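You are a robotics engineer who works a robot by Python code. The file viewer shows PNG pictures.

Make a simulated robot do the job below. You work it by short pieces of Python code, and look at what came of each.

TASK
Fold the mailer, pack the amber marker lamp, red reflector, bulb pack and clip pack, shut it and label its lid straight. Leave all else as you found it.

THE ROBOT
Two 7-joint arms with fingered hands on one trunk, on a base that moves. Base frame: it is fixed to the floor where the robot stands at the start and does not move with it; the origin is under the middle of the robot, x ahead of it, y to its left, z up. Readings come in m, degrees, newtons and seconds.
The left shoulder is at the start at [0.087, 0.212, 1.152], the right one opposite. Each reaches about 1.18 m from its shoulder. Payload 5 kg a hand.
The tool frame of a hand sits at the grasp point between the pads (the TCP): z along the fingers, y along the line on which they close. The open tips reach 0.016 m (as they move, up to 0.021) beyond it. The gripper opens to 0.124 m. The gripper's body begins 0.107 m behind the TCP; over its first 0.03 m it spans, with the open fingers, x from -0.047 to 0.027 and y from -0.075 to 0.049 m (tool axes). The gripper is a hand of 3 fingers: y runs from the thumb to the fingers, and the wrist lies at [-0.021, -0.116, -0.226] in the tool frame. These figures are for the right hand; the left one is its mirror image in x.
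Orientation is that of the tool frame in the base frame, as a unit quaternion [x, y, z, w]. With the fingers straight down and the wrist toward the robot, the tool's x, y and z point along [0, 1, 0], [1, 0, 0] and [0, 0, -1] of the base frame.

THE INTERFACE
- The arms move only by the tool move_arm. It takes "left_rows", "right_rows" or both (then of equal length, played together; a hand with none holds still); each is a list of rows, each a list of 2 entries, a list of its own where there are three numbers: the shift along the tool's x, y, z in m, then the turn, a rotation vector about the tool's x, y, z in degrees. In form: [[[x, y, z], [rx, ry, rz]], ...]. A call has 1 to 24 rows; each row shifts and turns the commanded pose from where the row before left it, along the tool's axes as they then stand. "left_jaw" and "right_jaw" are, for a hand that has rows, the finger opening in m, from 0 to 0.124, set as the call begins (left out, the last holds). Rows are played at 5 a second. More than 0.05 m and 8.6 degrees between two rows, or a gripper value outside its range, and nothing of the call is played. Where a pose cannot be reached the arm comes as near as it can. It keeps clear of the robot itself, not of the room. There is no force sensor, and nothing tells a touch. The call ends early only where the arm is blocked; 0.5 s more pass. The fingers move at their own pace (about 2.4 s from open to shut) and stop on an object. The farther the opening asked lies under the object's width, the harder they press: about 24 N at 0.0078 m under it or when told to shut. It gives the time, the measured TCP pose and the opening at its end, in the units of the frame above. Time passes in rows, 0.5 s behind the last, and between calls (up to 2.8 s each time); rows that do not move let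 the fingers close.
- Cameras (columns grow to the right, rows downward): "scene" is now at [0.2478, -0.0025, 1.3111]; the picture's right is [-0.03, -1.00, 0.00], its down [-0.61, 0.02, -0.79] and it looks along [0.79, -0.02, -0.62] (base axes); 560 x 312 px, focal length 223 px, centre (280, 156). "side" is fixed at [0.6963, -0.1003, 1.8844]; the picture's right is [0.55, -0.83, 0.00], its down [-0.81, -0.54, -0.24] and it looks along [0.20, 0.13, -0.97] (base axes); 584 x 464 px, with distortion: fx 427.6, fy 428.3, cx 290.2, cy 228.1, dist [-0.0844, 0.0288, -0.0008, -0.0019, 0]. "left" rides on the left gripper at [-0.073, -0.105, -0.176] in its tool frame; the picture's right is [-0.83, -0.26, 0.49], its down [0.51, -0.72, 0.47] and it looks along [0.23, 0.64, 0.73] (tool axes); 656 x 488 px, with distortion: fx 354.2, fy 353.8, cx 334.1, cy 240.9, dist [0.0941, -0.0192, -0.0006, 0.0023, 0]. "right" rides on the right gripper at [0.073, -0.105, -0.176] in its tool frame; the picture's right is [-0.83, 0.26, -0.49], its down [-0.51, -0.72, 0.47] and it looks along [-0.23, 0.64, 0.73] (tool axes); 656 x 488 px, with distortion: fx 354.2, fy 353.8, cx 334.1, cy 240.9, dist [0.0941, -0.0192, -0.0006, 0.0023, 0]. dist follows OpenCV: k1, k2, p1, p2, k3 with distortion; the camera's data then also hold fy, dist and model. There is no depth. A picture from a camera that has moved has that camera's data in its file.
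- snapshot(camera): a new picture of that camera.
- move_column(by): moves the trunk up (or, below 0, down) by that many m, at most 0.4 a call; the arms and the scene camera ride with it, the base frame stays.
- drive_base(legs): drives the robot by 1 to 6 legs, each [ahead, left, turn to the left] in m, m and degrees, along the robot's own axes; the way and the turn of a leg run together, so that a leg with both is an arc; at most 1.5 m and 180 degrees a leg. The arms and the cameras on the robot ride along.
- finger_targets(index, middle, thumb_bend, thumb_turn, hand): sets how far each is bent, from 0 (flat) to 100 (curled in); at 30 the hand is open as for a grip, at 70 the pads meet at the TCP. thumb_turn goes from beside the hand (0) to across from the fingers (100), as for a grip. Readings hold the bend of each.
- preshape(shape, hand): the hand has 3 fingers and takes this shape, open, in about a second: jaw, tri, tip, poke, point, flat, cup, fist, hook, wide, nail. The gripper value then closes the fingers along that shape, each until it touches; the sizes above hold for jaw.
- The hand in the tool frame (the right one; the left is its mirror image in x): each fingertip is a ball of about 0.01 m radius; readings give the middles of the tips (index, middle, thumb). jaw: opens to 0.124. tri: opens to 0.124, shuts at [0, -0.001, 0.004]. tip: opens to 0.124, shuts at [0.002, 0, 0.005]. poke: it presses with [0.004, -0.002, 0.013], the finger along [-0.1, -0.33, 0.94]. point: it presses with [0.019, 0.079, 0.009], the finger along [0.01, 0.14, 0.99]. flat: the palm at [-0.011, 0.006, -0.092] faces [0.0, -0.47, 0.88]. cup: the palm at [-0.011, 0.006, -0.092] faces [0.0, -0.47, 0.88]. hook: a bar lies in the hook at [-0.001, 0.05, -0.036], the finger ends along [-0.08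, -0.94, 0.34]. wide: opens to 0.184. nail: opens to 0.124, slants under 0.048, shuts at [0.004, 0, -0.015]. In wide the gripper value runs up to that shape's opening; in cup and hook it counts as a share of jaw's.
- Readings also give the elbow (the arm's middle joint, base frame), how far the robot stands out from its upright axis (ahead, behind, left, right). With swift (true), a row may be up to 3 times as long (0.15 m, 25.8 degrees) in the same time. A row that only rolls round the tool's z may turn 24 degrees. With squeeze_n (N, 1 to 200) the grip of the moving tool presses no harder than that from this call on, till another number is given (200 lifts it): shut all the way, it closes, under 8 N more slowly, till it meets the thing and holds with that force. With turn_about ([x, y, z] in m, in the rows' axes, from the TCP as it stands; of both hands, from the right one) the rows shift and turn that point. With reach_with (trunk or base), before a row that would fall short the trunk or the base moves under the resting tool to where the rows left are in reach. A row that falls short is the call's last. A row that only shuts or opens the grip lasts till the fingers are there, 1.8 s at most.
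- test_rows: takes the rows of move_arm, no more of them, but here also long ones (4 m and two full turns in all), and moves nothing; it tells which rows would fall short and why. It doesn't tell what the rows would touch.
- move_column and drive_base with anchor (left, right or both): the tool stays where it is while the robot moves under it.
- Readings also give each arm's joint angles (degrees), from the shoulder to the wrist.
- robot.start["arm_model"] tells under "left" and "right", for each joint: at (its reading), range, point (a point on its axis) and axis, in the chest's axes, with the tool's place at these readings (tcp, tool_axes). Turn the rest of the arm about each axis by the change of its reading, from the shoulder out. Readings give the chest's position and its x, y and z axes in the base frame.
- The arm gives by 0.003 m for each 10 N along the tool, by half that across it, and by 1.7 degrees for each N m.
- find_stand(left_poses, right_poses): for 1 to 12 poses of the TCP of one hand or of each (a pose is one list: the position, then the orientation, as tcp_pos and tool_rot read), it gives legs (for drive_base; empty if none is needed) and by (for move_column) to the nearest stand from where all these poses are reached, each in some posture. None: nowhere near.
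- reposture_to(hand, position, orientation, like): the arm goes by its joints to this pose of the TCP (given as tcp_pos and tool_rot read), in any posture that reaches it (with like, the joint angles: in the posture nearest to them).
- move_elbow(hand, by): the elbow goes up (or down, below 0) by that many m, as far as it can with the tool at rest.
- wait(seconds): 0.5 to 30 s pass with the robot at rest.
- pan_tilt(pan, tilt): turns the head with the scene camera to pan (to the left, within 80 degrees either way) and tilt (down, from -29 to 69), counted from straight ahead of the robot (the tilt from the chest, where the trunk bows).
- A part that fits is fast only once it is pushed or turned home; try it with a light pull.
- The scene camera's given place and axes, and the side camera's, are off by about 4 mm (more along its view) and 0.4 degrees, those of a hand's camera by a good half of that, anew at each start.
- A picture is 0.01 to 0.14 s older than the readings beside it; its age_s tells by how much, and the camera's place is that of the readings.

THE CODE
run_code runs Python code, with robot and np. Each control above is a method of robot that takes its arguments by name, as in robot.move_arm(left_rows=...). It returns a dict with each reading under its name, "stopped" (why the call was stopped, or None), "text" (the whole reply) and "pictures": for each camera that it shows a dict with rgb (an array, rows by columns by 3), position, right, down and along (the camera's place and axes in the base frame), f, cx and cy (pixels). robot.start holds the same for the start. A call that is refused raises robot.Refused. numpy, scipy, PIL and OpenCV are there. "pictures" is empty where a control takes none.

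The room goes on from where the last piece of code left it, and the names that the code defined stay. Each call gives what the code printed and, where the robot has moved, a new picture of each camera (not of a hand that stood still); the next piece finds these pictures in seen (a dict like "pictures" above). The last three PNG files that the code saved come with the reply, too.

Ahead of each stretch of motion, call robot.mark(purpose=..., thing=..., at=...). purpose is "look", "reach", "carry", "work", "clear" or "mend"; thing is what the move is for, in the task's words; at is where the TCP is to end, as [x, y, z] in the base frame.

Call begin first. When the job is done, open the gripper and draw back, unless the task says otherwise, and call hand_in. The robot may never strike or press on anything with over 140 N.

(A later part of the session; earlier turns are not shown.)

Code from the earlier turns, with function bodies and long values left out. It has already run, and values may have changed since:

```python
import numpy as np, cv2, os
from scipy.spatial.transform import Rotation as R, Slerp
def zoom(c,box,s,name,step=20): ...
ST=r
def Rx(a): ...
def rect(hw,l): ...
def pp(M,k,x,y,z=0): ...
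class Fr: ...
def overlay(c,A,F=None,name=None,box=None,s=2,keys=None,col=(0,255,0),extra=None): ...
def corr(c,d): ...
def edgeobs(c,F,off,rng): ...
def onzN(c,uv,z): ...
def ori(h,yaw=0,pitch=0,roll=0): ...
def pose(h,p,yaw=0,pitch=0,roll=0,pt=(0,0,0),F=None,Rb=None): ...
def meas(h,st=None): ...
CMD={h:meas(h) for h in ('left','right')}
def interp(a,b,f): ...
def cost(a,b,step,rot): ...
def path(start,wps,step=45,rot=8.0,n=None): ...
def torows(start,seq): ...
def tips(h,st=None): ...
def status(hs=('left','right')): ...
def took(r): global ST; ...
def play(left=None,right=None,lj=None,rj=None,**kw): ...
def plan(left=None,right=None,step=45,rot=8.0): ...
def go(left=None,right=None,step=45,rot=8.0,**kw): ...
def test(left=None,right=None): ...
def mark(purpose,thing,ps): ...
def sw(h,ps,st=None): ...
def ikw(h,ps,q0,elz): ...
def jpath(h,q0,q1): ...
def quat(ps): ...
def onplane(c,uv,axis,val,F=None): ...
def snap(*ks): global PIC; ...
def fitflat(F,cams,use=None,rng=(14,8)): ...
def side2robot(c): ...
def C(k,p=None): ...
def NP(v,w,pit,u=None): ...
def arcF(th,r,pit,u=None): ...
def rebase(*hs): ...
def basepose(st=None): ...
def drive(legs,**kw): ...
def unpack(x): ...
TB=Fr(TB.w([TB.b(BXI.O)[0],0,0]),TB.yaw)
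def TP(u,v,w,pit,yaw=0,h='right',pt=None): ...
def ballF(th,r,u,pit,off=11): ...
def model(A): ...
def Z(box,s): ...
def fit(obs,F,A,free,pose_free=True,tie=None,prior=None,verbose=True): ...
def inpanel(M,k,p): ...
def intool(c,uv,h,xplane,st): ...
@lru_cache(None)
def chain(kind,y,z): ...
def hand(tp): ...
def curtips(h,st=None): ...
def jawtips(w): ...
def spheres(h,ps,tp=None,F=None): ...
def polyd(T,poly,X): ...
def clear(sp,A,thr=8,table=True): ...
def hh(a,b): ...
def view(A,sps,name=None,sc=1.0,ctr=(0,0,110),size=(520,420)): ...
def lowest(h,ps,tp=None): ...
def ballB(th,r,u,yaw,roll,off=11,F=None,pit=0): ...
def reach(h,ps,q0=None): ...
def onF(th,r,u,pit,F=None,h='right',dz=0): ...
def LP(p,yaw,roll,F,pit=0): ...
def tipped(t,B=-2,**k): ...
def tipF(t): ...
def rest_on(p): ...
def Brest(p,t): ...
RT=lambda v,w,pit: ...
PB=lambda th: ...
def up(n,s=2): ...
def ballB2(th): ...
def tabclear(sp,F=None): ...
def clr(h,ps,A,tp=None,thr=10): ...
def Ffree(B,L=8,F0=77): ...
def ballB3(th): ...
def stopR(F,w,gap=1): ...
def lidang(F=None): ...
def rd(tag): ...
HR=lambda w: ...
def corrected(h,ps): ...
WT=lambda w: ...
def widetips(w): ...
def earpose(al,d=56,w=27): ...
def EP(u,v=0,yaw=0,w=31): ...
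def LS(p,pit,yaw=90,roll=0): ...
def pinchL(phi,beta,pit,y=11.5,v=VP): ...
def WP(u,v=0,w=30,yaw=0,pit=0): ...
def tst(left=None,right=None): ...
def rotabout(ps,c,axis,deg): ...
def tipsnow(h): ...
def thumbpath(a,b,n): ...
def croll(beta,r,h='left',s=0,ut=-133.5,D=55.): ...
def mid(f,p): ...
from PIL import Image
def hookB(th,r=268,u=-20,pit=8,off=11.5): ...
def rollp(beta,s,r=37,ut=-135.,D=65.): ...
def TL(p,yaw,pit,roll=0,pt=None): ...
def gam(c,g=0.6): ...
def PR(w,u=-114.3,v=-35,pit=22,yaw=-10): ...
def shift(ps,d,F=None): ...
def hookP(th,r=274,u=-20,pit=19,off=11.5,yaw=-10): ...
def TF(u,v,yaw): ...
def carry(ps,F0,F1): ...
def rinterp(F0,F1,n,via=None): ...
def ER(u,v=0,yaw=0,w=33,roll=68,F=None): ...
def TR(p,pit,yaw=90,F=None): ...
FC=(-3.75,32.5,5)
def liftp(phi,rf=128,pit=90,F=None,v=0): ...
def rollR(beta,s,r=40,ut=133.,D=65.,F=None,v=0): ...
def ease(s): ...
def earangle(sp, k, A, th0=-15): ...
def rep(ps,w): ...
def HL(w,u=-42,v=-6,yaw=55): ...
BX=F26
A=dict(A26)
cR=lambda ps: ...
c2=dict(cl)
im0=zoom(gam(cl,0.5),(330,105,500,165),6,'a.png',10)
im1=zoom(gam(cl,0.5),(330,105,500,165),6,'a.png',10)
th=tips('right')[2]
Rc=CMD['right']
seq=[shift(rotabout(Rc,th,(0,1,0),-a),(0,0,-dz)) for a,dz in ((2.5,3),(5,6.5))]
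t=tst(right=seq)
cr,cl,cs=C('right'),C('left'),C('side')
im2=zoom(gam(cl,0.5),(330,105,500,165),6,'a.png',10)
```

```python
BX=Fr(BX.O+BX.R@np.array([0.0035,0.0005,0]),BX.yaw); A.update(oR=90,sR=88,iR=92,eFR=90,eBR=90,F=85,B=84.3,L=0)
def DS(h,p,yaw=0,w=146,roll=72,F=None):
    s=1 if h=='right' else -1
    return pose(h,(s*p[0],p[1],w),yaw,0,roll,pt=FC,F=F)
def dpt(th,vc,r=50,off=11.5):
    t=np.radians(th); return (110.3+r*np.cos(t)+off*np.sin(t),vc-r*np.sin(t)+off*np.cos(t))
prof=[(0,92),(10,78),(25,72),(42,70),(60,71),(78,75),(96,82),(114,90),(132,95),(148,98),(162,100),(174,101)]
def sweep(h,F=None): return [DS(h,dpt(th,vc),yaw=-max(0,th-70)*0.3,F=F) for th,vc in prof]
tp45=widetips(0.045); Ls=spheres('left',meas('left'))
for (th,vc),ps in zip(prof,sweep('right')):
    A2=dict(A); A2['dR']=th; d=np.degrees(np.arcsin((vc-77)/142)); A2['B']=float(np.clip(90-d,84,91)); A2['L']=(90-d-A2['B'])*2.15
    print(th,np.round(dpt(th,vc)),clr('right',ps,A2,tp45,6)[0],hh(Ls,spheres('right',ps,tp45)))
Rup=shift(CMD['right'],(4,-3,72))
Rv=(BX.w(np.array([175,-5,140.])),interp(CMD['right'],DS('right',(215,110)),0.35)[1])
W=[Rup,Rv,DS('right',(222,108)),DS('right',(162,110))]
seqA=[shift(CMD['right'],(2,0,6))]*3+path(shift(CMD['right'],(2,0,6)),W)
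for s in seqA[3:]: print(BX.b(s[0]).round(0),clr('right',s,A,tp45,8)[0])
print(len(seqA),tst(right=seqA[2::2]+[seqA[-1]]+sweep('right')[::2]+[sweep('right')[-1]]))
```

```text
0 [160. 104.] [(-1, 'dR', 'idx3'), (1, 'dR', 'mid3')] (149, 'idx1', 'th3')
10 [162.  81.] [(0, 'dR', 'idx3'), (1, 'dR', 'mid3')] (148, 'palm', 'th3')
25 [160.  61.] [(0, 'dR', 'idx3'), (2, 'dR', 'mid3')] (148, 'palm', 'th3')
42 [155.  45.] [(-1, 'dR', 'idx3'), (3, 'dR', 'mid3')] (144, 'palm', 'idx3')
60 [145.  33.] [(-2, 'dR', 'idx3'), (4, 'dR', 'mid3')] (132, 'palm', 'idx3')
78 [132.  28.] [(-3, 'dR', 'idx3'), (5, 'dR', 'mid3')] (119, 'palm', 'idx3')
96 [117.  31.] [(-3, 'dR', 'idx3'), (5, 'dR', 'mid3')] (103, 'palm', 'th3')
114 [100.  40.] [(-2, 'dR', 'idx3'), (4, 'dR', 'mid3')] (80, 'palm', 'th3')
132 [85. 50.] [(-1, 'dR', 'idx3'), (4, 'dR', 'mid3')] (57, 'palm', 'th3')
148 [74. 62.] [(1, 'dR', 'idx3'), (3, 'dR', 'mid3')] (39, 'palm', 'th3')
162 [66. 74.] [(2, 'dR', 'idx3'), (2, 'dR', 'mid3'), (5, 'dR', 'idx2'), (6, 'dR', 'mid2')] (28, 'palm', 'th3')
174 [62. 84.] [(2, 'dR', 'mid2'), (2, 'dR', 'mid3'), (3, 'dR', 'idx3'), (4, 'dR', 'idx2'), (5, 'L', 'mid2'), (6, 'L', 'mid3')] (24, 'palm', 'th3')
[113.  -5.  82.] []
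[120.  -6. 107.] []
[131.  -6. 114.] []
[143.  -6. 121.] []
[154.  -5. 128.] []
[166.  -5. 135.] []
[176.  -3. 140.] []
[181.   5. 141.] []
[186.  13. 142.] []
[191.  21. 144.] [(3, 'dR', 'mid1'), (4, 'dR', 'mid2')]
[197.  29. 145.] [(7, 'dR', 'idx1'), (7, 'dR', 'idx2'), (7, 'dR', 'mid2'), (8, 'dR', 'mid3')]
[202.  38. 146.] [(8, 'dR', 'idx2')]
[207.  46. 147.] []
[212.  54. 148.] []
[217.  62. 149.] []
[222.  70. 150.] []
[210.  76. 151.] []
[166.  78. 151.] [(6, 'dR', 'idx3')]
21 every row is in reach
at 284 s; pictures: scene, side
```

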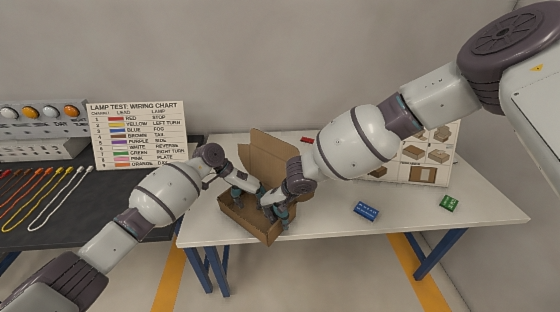

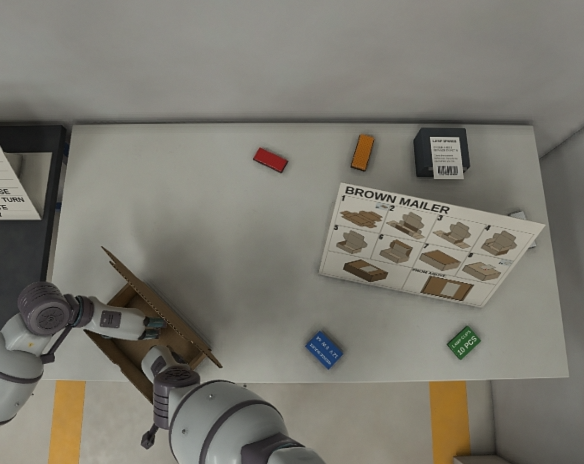

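```python
mark('clear','mailer right wall',Rup)
play(right=[shift(CMD['right'],(3,0,6))]*3,rj=0.045)
status()
snap('right','left')
cr,cl=C('right'),C('left')
zoom(gam(cl,0.55),(250,0,550,200),3.5,'a.png',20)
zoom(cr,(170,130,370,330),4.5,'b.png')
```

```text
left tcp [-40.1   4.6  17.5] err [0.8 4.5 9.5] [-0.1  0.8  0.5] w 0.0462 wide [56.0, 56.0, 55.0, 100.0] elb [ -61. -483.  218.] q [ 58.  29. -45.  78. -99.  77. 117.]
   tips [[-10.0, 17.1, 12.8], [-24.0, 35.4, 13.6], [-66.8, -17.0, 12.3]]
right tcp [114.9  -2.4  33.7] err [ 1.8  0.6 -4.1] [ 0.1 -0.2  0.1] w 0.035 wide [58.0, 58.0, 60.0, 100.0] elb [460. 115. 597.] q [ 119.   21. -140.  104.   73.  -25.   42.]
   tips [[88.4, -10.2, 21.8], [87.6, 13.8, 22.4], [144.8, -1.3, 37.0]]
at 285 s; pictures: scene, right, side, a.png, b.png
```

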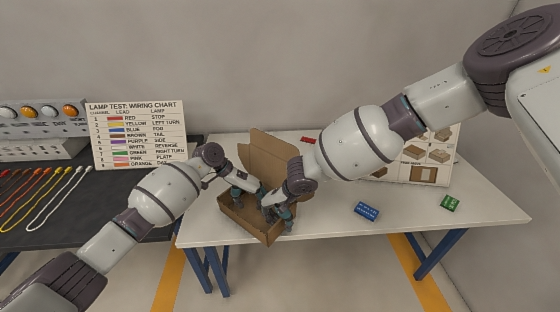

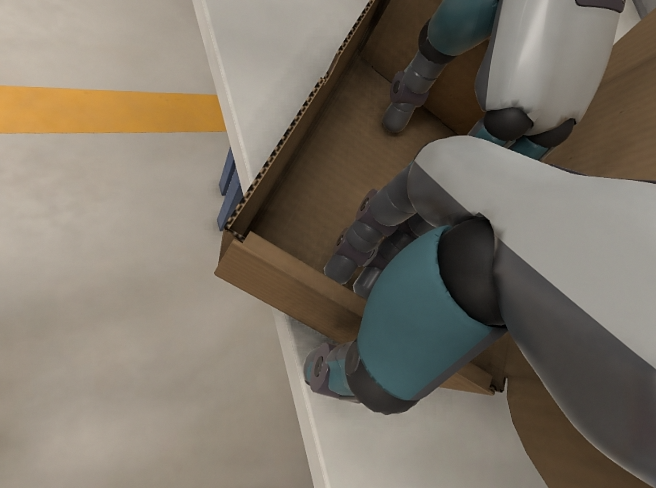

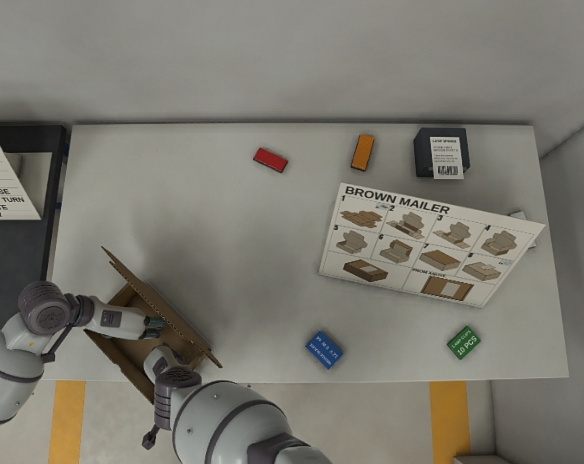

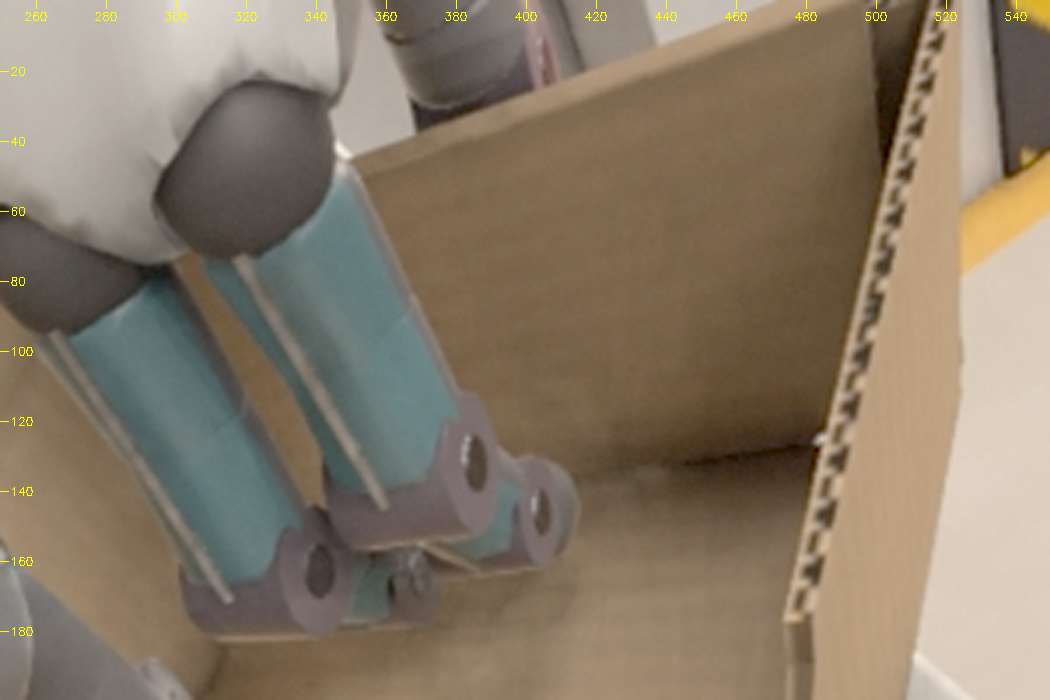

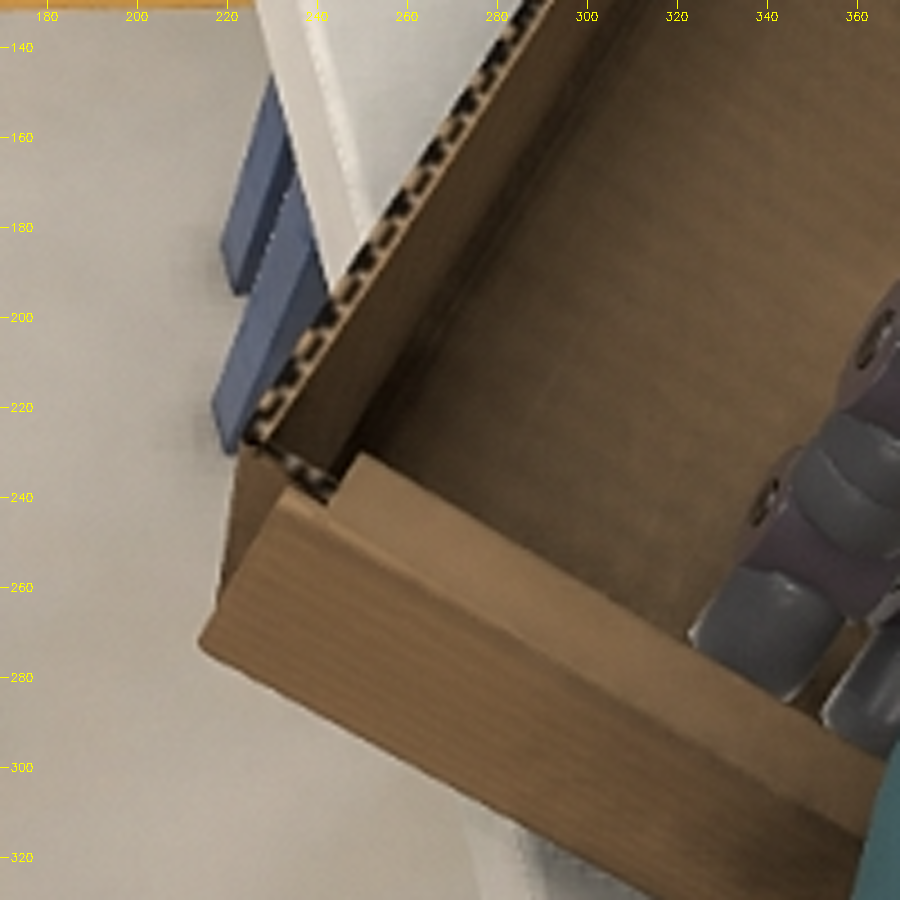

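```python
offR=np.array([1.5,0.5,-4.3])
Rup=shift(CMD['right'],(2,-3,78))
Rv=(BX.w(np.array([210,0,142.])),interp(CMD['right'],DS('right',(215,110)),0.4)[1])
W=[Rup,Rv,cR(DS('right',(222,112))),cR(DS('right',(162,113)))]
seqA=path(CMD['right'],W)
print([clr('right',s,A,tp45,8)[0] for s in seqA]); t=tst(right=seqA); print(len(seqA),t)
mark('reach','mailer right dust flap',seqA[-1])
if t.startswith('every'): play(right=seqA,rj=0.045)
status()
snap('right','left','side')
cr,cl,cs=C('right'),C('left'),C('side')
overlay(cr,A,name='a.png',s=1.5)
zoom(gam(cl,0.55),(250,0,550,200),3.5,'b.png',20)
overlay(cs,A,name='c.png',box=(60,220,300,460),s=4)
```

```text
[[], [], [], [], [], [], [], [], [], [], [], [], [], [], [], [], [], []]
18 every row is in reach
left tcp [-41.3   4.4  17. ] err [-0.3  4.3  9. ] [-0.2  0.8  0.5] w 0.0463 wide [56.0, 56.0, 55.0, 100.0] elb [ -61. -482.  217.] q [ 58.  29. -45.  78. -99.  77. 117.]
   tips [[-11.2, 16.9, 12.3], [-25.2, 35.3, 13.1], [-67.9, -16.0, 12.0]]
right tcp [163.5  79.7 149.9] err [-0.6 -0.3 -5.5] [-0.  -0.3  0.3] w 0.0461 wide [55.0, 55.0, 54.0, 100.0] elb [824. -13. 222.] q [ 34.  51. -52. 124. -24. -46. 154.]
   tips [[156.3, 113.0, 156.6], [163.0, 112.9, 132.7], [160.0, 45.4, 149.4]]
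at 289 s; pictures: scene, right, side, a.png, b.png, c.png
```

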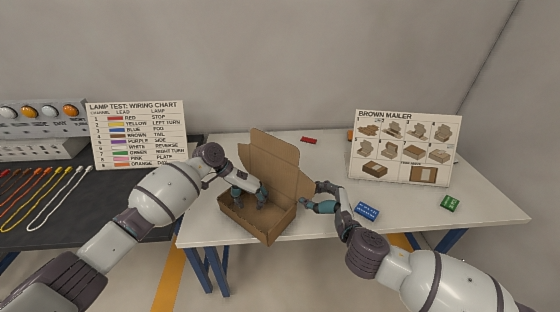

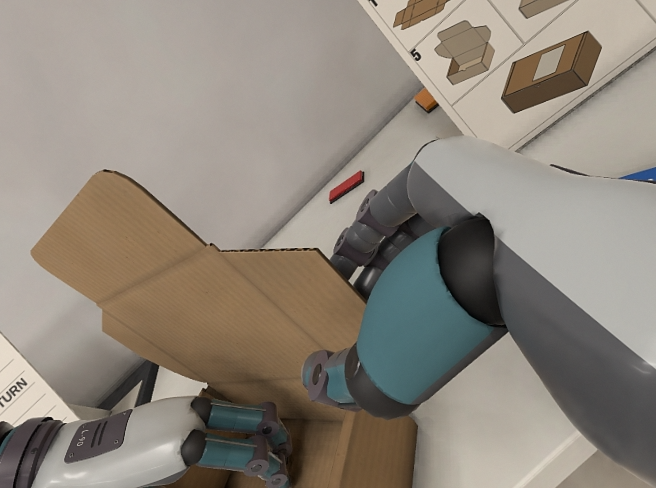

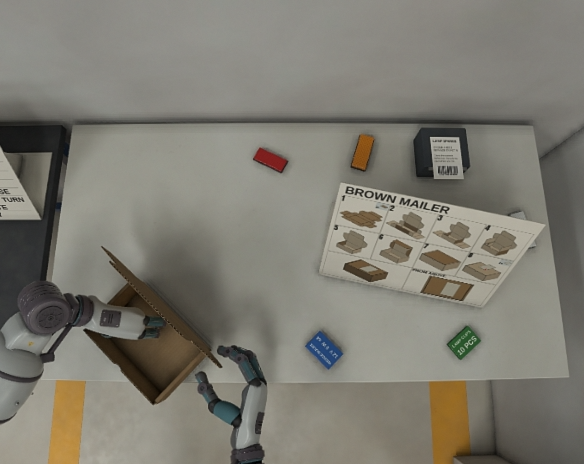

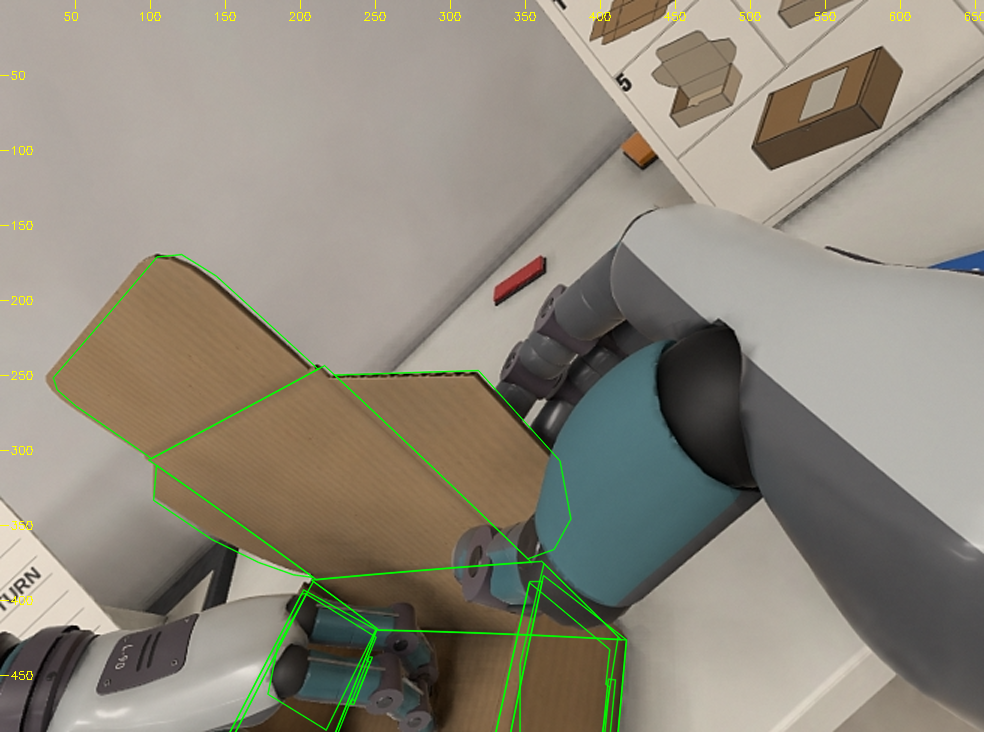

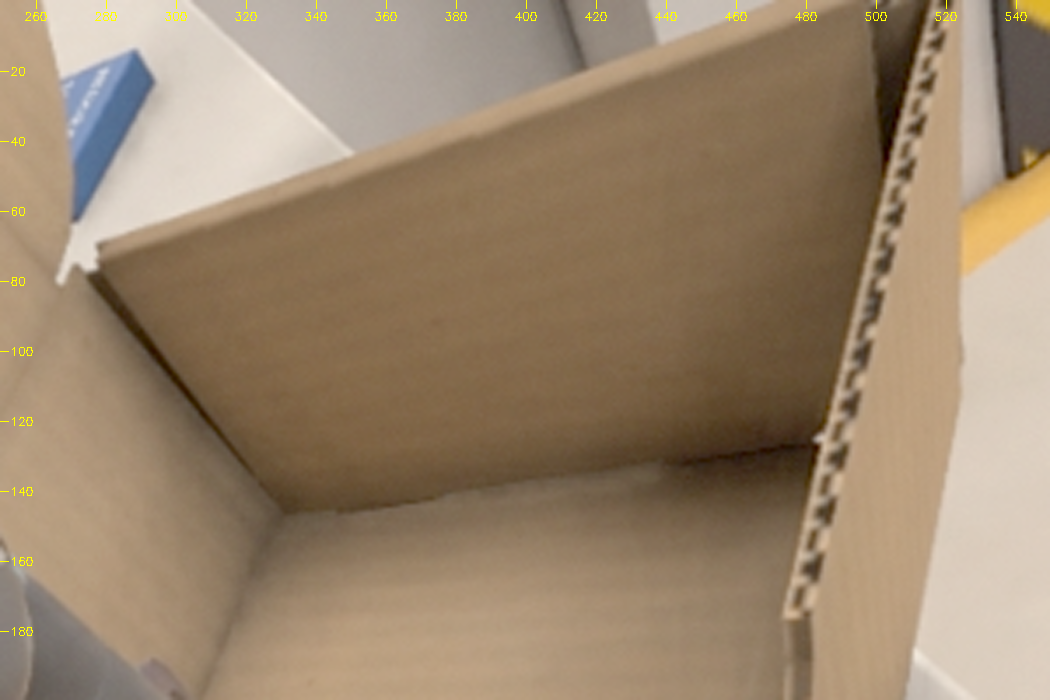

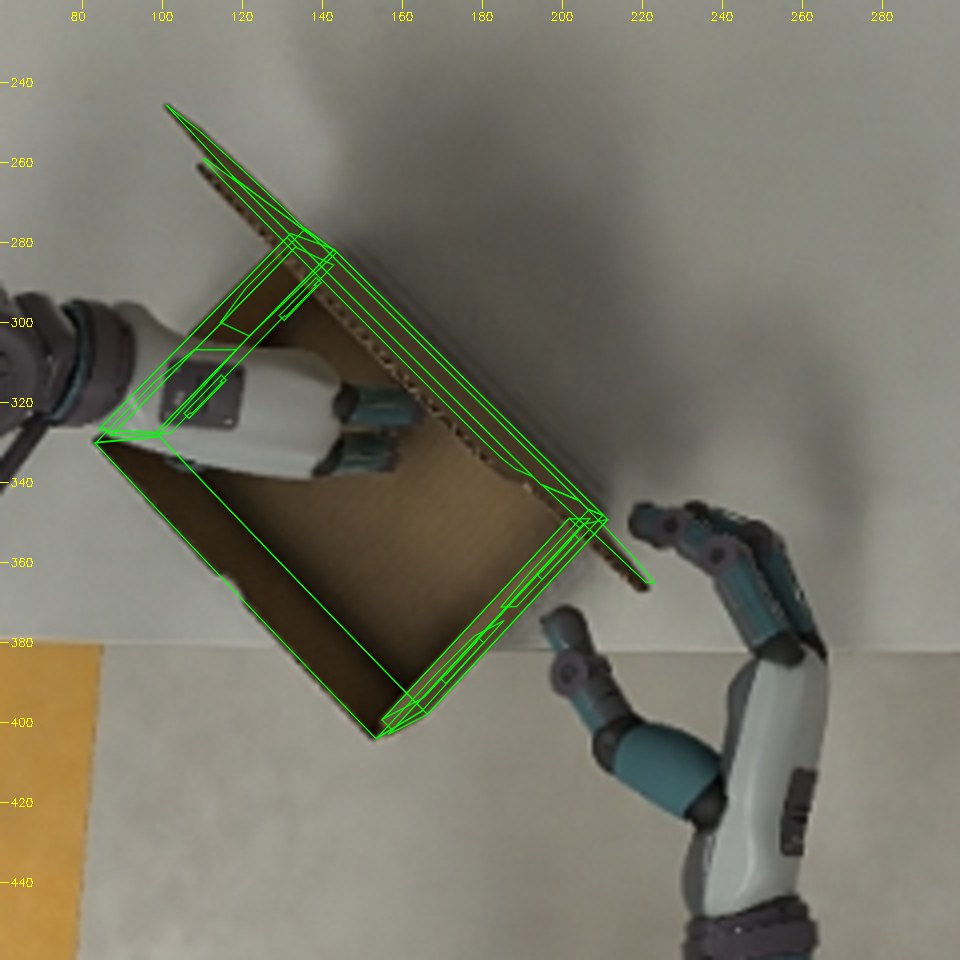

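```python
offR=np.array([0,0,-5.3])
SW=[cR(p) for p in sweep('right')]
print(tst(right=SW))
t=tst(right=SW[:7])
mark('work','mailer right dust flap',SW[-1])
if t.startswith('every'): play(right=SW[:7])
status()
snap('right','left','side')
cr,cl,cs=C('right'),C('left'),C('side')
A2=dict(A); A2.update(dR=96,B=88)
overlay(cr,A2,name='a.png',s=1.5,keys=['L','T','dR','dL','B'])
overlay(cs,A2,name='c.png',box=(60,220,300,460),s=4,keys=['L','T','dR','dL','base'])
```

```text
every row is in reach
left tcp [-45.3   0.7  16.8] err [-4.4  0.6  8.8] [-0.5  1.1  0.6] w 0.0442 wide [61.0, 58.0, 55.0, 100.0] elb [ -62. -485.  222.] q [  58.   29.  -45.   78. -100.   77.  117.]
   tips [[-19.8, 10.1, 13.5], [-33.4, 31.0, 13.0], [-72.1, -19.8, 13.1]]
right tcp [116.3  -2.4 151.9] err [ 0.7 -0.8 -4.5] [ 0.2 -0.5  0.2] w 0.048 wide [57.0, 54.0, 54.0, 100.0] elb [749. -64. 141.] q [ 31.  37. -55. 126. -33. -64. 148.]
   tips [[113.6, 29.2, 159.5], [121.6, 32.2, 136.0], [108.2, -35.9, 151.3]]
at 291 s; pictures: scene, right, left, side, a.png, c.png
```

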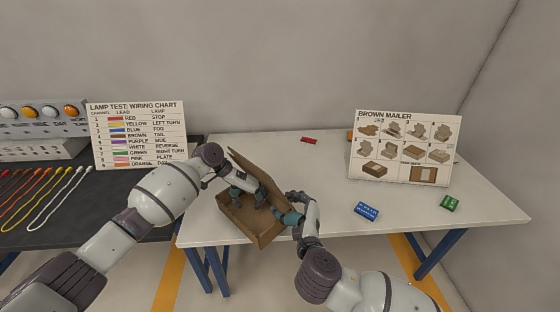

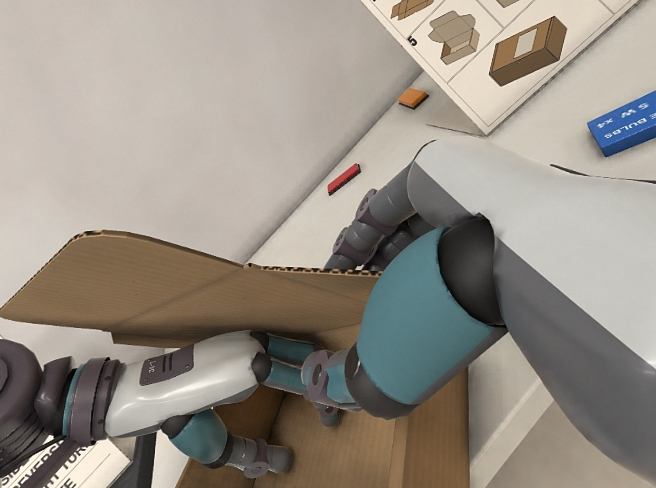

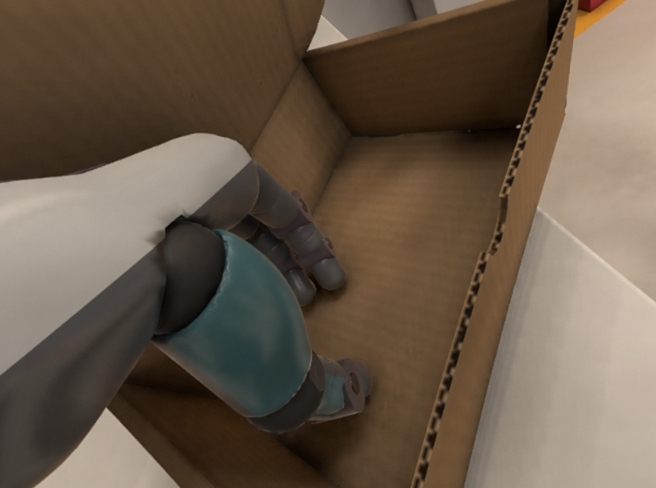

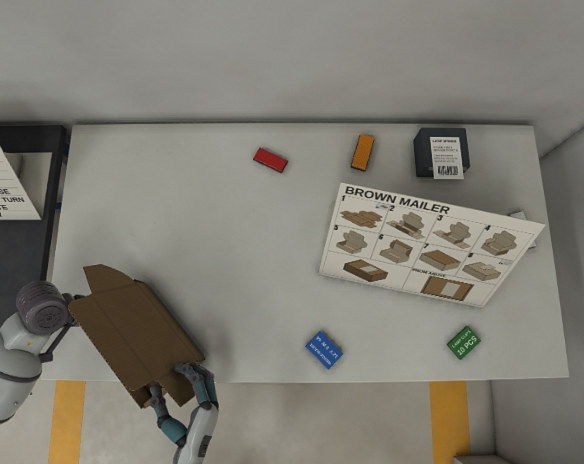

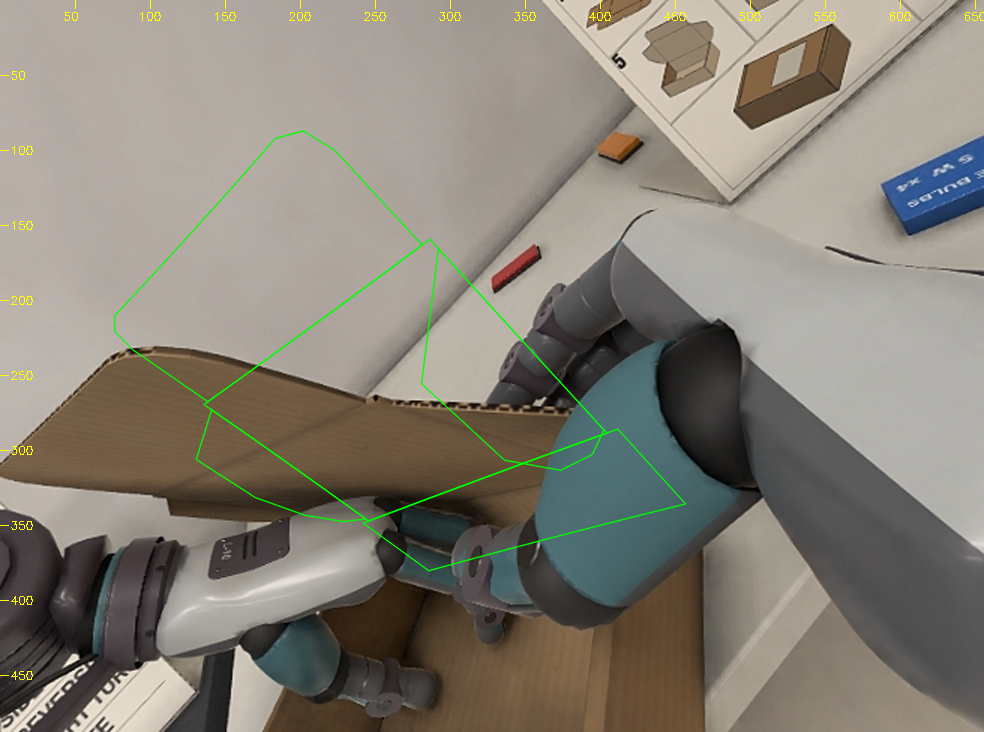

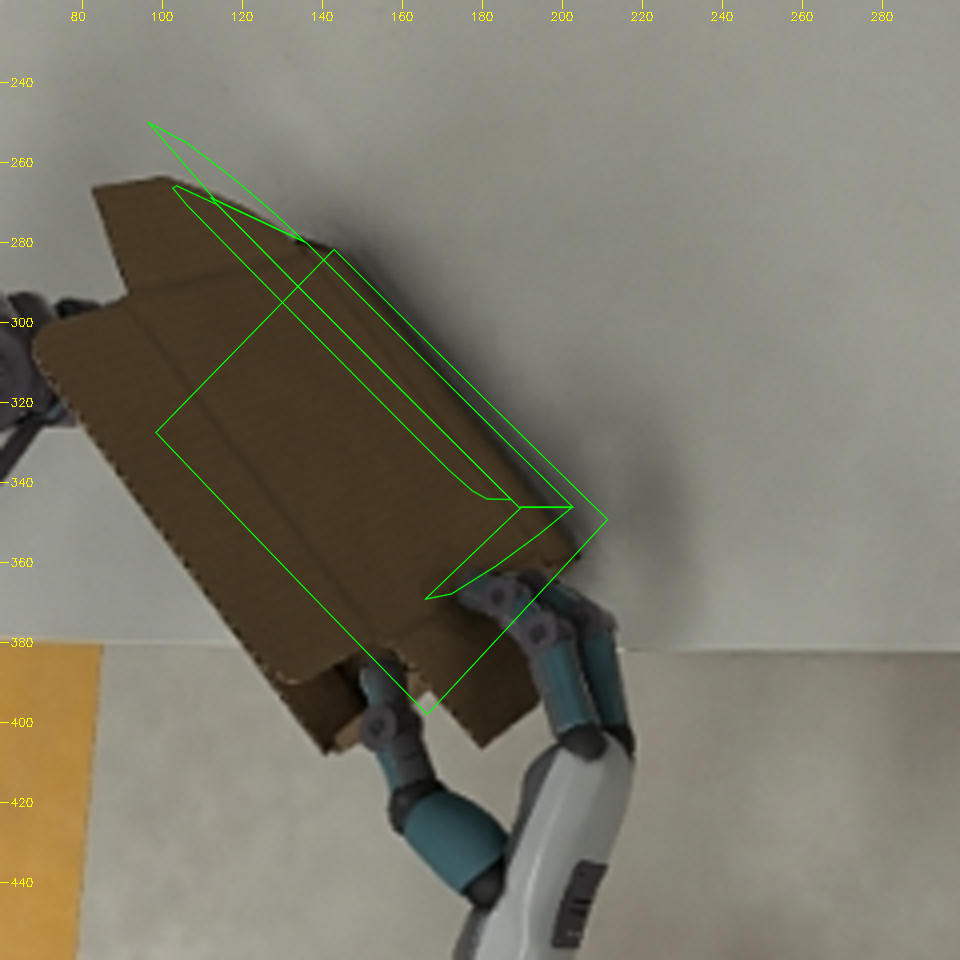

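```python
obs=[(cs,(141.5,408),'F',(-117.5,76)),(cs,(83,266.5),'dL',(119,66.7)),(cs,(100,263.5),'dL',(66,66.7)),(cs,(180,406.5),'dR',(-119,66.7)),(cs,(91.5,293),'L',(-110.3,148.8)),(cs,(160.5,381),'L',(110.3,148.8)),(cs,(204.5,359),'B',(117.5,76.5)),
(cl,(352,135),'base',(113,76)),(cl,(304,54),'iR',(-73.5,0)),(cr,(249,264),'L',(110.3,148.8)),(cr,(111,331),'L',(-110.3,148.8))]
A.update(L=30,B=90,dR=10)
F27,A27=fit(obs,BX,A,['B','L','dR','dL'])
BX=F27; A=dict(A27); status(); print(TB.b(BX.O),BX.yaw-TB.yaw)
print(clear(spheres('left',meas('left')),A,8,table=False)); print(clear(spheres('right',meas('right')),A,8,table=False))
overlay(cs,A,name='c.png',box=(60,220,300,460),s=4,keys=['L','T','dR','dL','base','F'])
view(A,[spheres('left',meas('left')),spheres('right',meas('right'))],'a.png',ctr=(0,0,130))
```

```text
dpose [ -2.4 -12.6  -6.8] {'B': 86.1, 'L': 28.3, 'dR': 17.8, 'dL': 2.4} res [0.9 1.3 2.2 0.1 0.6 2.9 5.1 0.9 2.8 4.3 2.4]
left tcp [-44.2   8.1  16.8] err [-4.4  0.1  8.8] [-0.7  1.1  0.6] w 0.0442 wide [61.0, 58.0, 55.0, 100.0] elb [  -3. -476.  222.] q [  58.   29.  -45.   78. -100.   77.  117.]
   tips [[-20.0, 20.5, 13.5], [-35.9, 39.6, 13.0], [-68.4, -15.4, 13.1]]
right tcp [116.7  24.1 151.9] err [ 0.8 -0.7 -4.5] [ 0.2 -0.4  0.2] w 0.048 wide [57.0, 54.0, 54.0, 100.0] elb [753.  38. 141.] q [ 31.  37. -55. 126. -33. -64. 148.]
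   tips [[110.2, 55.2, 159.5], [117.8, 59.1, 136.0], [112.5, -10.1, 151.3]]
[-84.3524  93.9666   0.    ] -49.08838218008087
[(1, 'L', 'palm'), (3, 'base', 'th3'), (4, 'base', 'idx3'), (4, 'base', 'mid3'), (8, 'L', 'mid1')]
[(-4, 'dR', 'mid3'), (-2, 'L', 'mid3'), (0, 'L', 'idx3'), (0, 'dR', 'idx3')]
at 291 s; pictures: c.png, a.png
```

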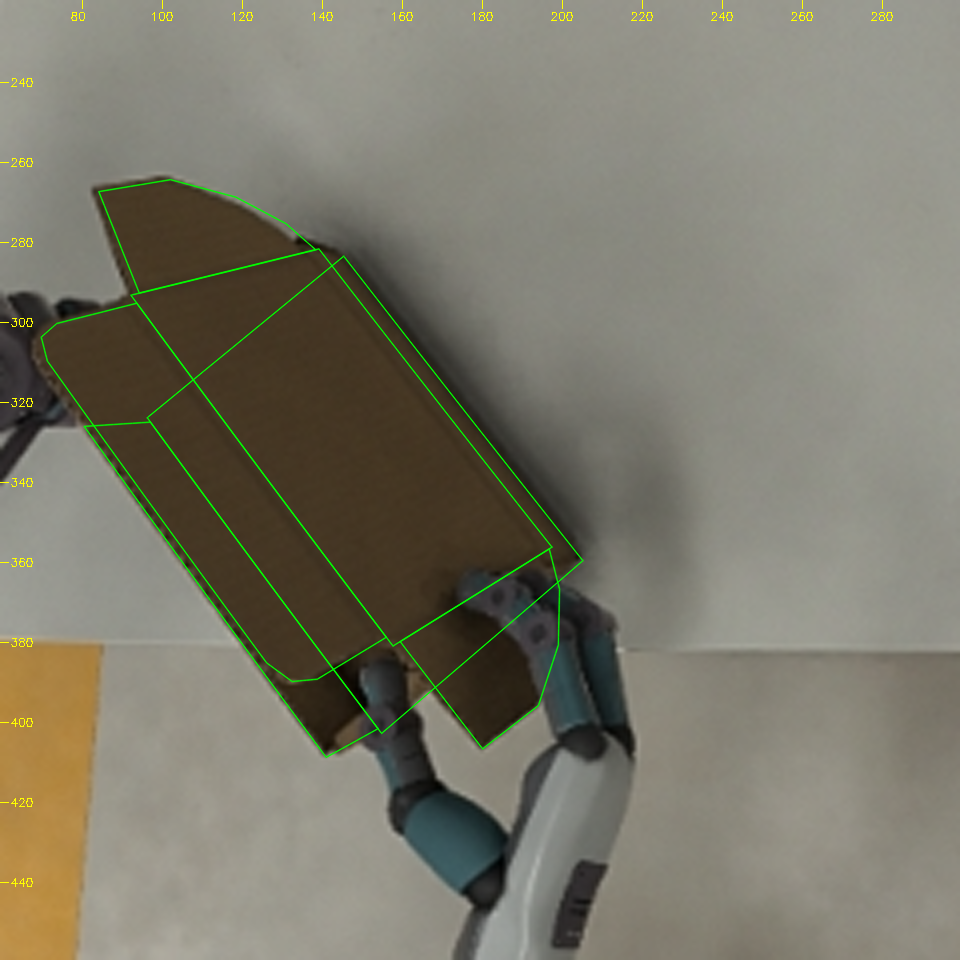

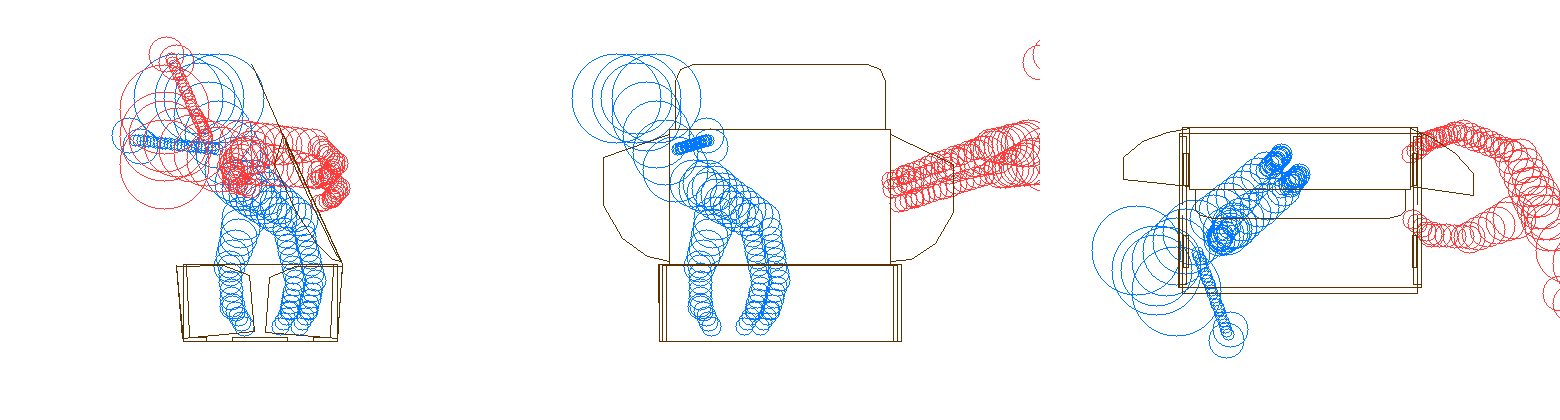

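```python
def lidframe(lam,B=85.,a=76.):
    b=np.radians(B); h=np.array([0,77+76.5*np.cos(b),-1+76.5*np.sin(b)]); l=np.radians(lam)
    t=np.array([0,-np.sin(l),np.cos(l)]); n=np.array([0,np.cos(l),np.sin(l)]); return h+a*t,t,n
def SL(h,o,nn,lead=0,lam=26.,opn=0.016,roll=80,B=85.,a=76.,F=None,yl=None):
    s=1 if h=='right' else -1; c,t,n=lidframe(lam,B,a)
    Rb=Rx(lam if yl is None else yl)@R.from_rotvec(np.radians([0,0,s*lead])).as_matrix()@ori(h,0,0,roll)
    return pose(h,c+np.array([s*(110.3+o),0,0])+nn*n,pt=(0,-opn*500-10.5,3),F=F,Rb=Rb)
def flapangle(h,ps,A,tp,k):
    X,r,n=spheres(h,ps,tp); m=np.array([x.startswith('th') for x in n])
    for th in np.arange(178,-20,-2.):
        A2=dict(A); A2[k]=th; T,poly=model(A2)[k]
        if (polyd(T,poly,X[m])-r[m]-1.2).min()<0: return th+2
tp16=widetips(0.016); A3=dict(A); A3.update(B=85,L=31); Ls=spheres('left',meas('left'))
prof2=[(50,40,12),(50,15,12),(50,-5,12),(44,-20,12),(28,-23,14),(12,-22,14),(-4,-22,11),(-20,-22.5,7),(-36,-23,3),(-50,-23.5,0)]
for o,nn,ld in prof2:
    ps=SL('right',o,nn,ld); th=flapangle('right',ps,A3,tp16,'dR'); A4=dict(A3); A4['dR']=th or 0
    sp=spheres('right',ps,tp16)
    print((o,nn),th,[c for c in clear(sp,A4,7,table=False)],hh(Ls,sp)[0],BX.b(ps[0]+ps[1]@np.array([-3.75,18,5])/1000).round(0))
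```

```text
(50, 40) -10.0 [(2, 'dR', 'th2'), (4, 'dR', 'th3')] 165 [151. 120. 173.]
(50, 15) 12.0 [(3, 'dR', 'th2'), (5, 'dR', 'th3')] 156 [151.  97. 162.]
(50, -5) 26.0 [(2, 'dR', 'th2'), (4, 'dR', 'th3')] 151 [151.  79. 153.]
(44, -20) 40.0 [(1, 'dR', 'th3'), (3, 'dR', 'th2')] 142 [145.  66. 147.]
(28, -23) 62.0 [(2, 'dR', 'th3')] 125 [128.  63. 145.]
(12, -22) 94.0 [(1, 'dR', 'th3'), (2, 'L', 'idx3'), (2, 'dR', 'idx3'), (4, 'L', 'mid3'), (4, 'dR', 'mid3')] 110 [112.  64. 146.]
(-4, -22) 138.0 [(2, 'dR', 'th3'), (3, 'L', 'idx3'), (3, 'L', 'mid3'), (7, 'dR', 'mid3')] 96 [ 98.  64. 146.]
(-20, -22.5) 158.0 [(2, 'dR', 'th3'), (3, 'L', 'idx3'), (3, 'L', 'mid3')] 80 [ 85.  64. 146.]
(-36, -23) 166.0 [(2, 'dR', 'th3'), (3, 'L', 'idx3'), (3, 'L', 'mid3')] 64 [ 71.  64. 146.]
(-50, -23.5) 170.0 [(2, 'L', 'idx3'), (2, 'L', 'mid3'), (3, 'dR', 'th3')] 50 [ 59.  64. 146.]
at 291 s; pictures: none, as the robot has not moved
```

```python
offR=np.array([0.5,-0.5,-4.8])
P0=cR(SL('right',50,40,12))
Pa=shift(CMD['right'],(12,16,3)); Pb=(BX.w(np.array([203,55,163.])),interp(CMD['right'],P0,0.6)[1]); Pc=cR(SL('right',92,38,12))
s1=path(CMD['right'],[Pa,Pb],step=30); s2=path(Pb,[Pc,P0],step=25)
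A5=dict(A); A5.update(B=84.5,L=15,dR=8)
for s in s1: print(BX.b(s[0]).round(0),clr('right',s,A5,tp45,6)[0])
for s in s2: print(BX.b(s[0]).round(0),clr('right',s,A5,widetips(0.025),6)[0])
ST2=[cR(SL('right',*p)) for p in prof2[1:]]
t=tst(right=s1+s2+ST2); print(t)
if t.startswith('every'):
    mark('mend','mailer right dust flap',P0)
    play(right=s1); play(right=s2,rj=0.016)
status()
snap('right','left','side')
cr,cl,cs=C('right'),C('left'),C('side')
overlay(cr,A5,name='a.png',s=1.5,keys=['L','T','dR','dL','B','base'])
overlay(cs,A5,name='c.png',box=(60,220,300,460),s=4,keys=['L','T','dR','dL','base','F'])
```

```text
[132.  42. 160.] [(-7, 'dR', 'mid3'), (-4, 'dR', 'idx3'), (5, 'L', 'idx3')]
[156.  46. 161.] [(3, 'dR', 'idx3'), (3, 'dR', 'mid3')]
[179.  51. 162.] []
[203.  55. 163.] []
[202.  77. 168.] []
[201.  99. 173.] []
[181. 102. 174.] []
[159. 103. 175.] [(-3, 'dR', 'th2'), (-1, 'dR', 'th3')]
every row is in reach
left tcp [-40.5  11.6  16.2] err [-0.7  3.5  8.2] [-0.3  0.7  0.4] w 0.0449 wide [56.0, 55.0, 56.0, 100.0] elb [   1. -475.  220.] q [ 58.  29. -45.  78. -99.  77. 116.]
   tips [[-12.3, 27.9, 12.9], [-28.2, 46.2, 11.8], [-62.5, -9.8, 12.9]]
right tcp [157.9 104.5 169.3] err [-0.9  1.1 -5.2] [ 0.1 -0.5  0.2] w 0.0173 wide [65.0, 65.0, 65.0, 100.0] elb [843.  45. 181.] q [ 22.  47. -40. 120. -56. -30. 154.]
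   tips [[147.5, 114.3, 183.3], [152.1, 127.3, 162.9], [159.4, 87.9, 161.1]]
at 295 s; pictures: scene, right, left, side, a.png, c.png
```

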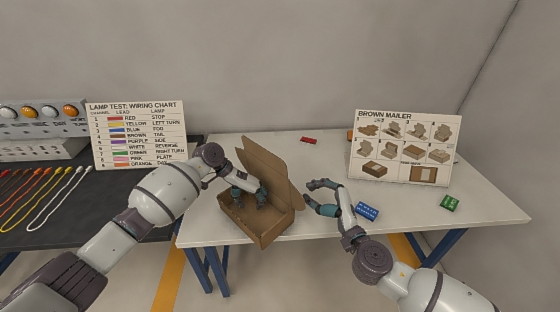

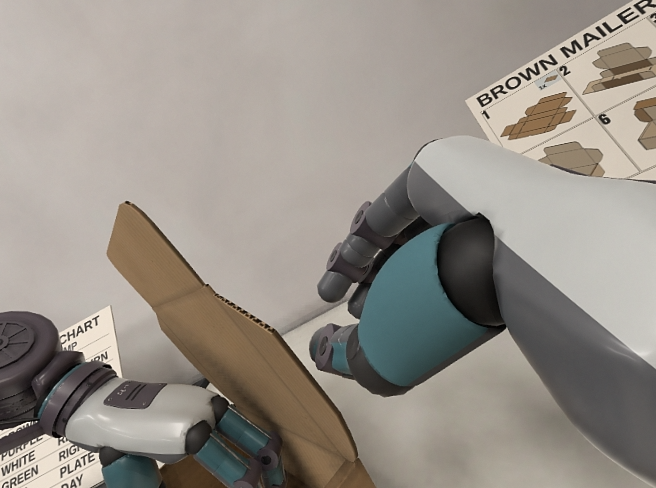

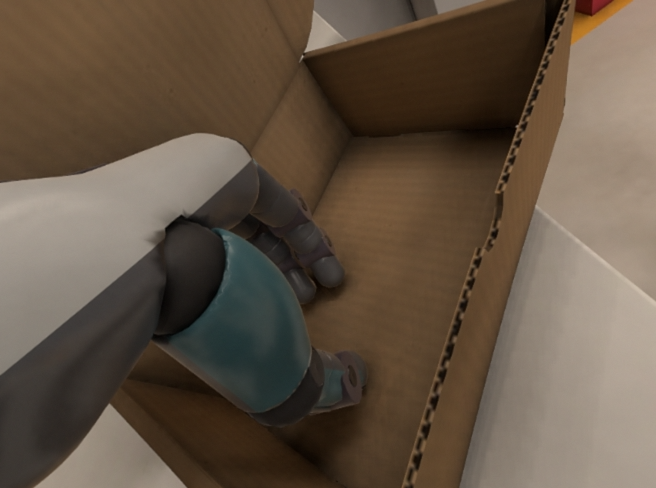

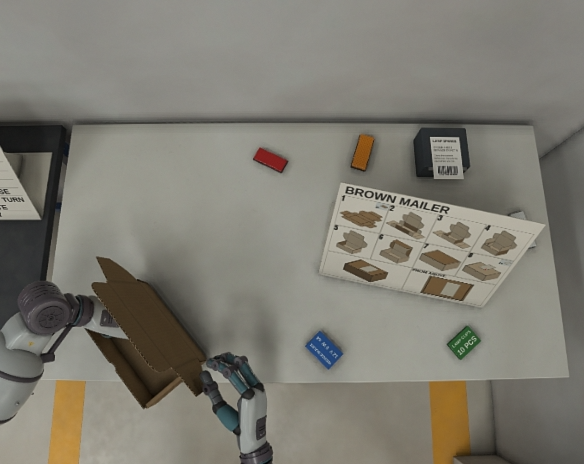

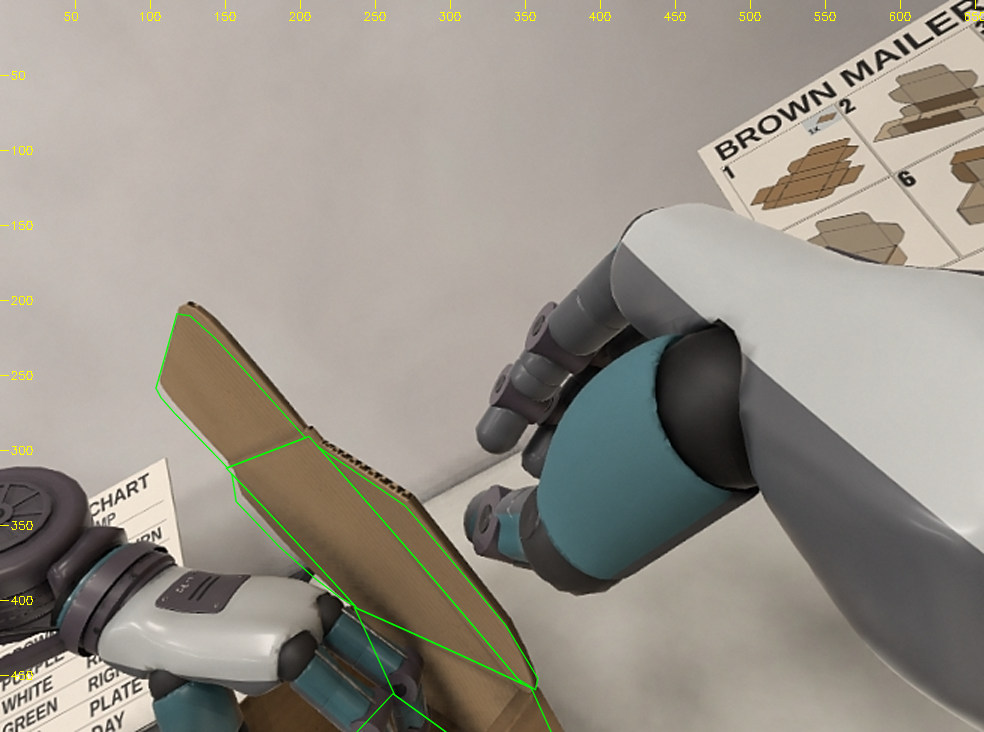

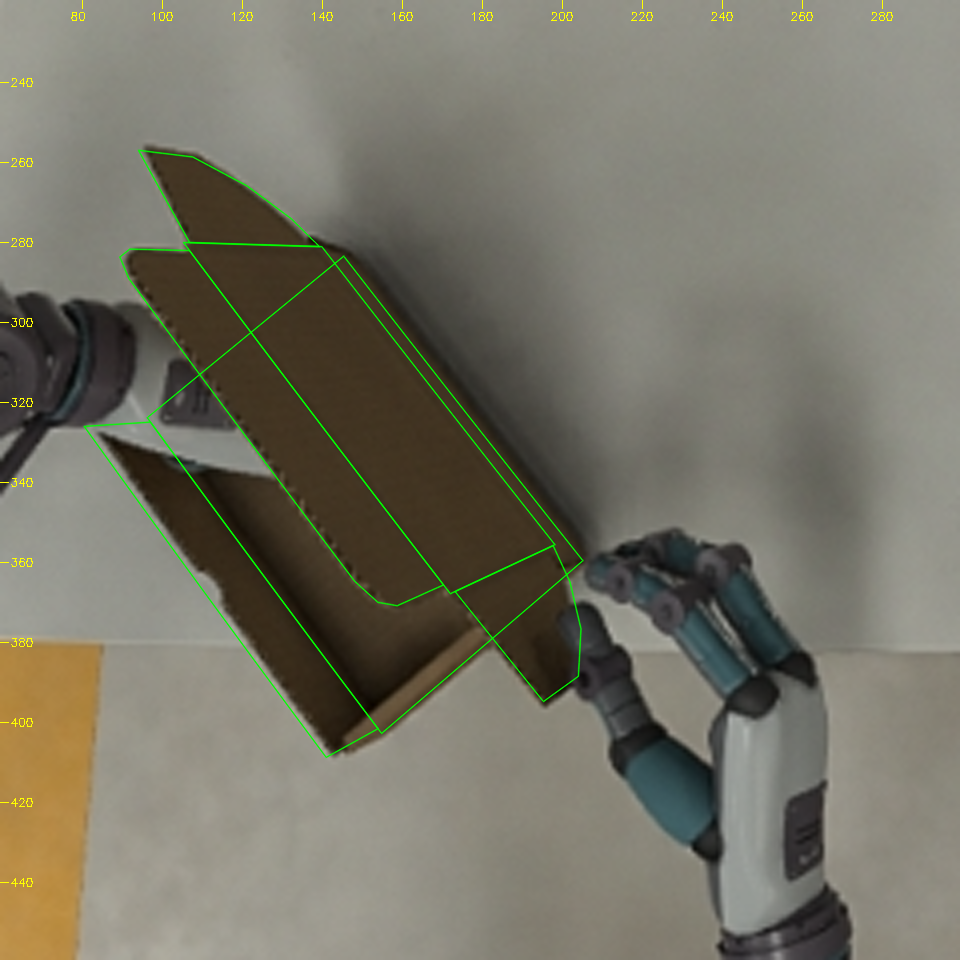

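```python
import inspect
print(prof2)
print(A)
print(status())
```

```text
[(50, 40, 12), (50, 15, 12), (50, -5, 12), (44, -20, 12), (28, -23, 14), (12, -22, 14), (-4, -22, 11), (-20, -22.5, 7), (-36, -23, 3), (-50, -23.5, 0)]
{'F': 85, 'B': np.float64(86.05940156712614), 'eFL': 90, 'eFR': 90, 'L': np.float64(28.294472853657606), 'eBR': 90, 'eBL': 90, 'oL': 90, 'sL': 88, 'iL': 92, 'z': 0, 'tilt': 0, 'roll': 0, 'oR': 90, 'sR': 88, 'iR': 92, 'dR': np.float64(17.75454520526282), 'dL': np.float64(2.392352443054239)}
left tcp [-40.5  11.6  16.2] err [-0.7  3.5  8.2] [-0.3  0.7  0.4] w 0.0449 wide [56.0, 55.0, 56.0, 100.0] elb [   1. -475.  220.] q [ 58.  29. -45.  78. -99.  77. 116.]
   tips [[-12.3, 27.9, 12.9], [-28.2, 46.2, 11.8], [-62.5, -9.8, 12.9]]
right tcp [157.9 104.5 169.3] err [-0.9  1.1 -5.2] [ 0.1 -0.5  0.2] w 0.0173 wide [65.0, 65.0, 65.0, 100.0] elb [843.  45. 181.] q [ 22.  47. -40. 120. -56. -30. 154.]
   tips [[147.5, 114.3, 183.3], [152.1, 127.3, 162.9], [159.4, 87.9, 161.1]]
None
at 295 s; pictures: none, as the robot has not moved
```

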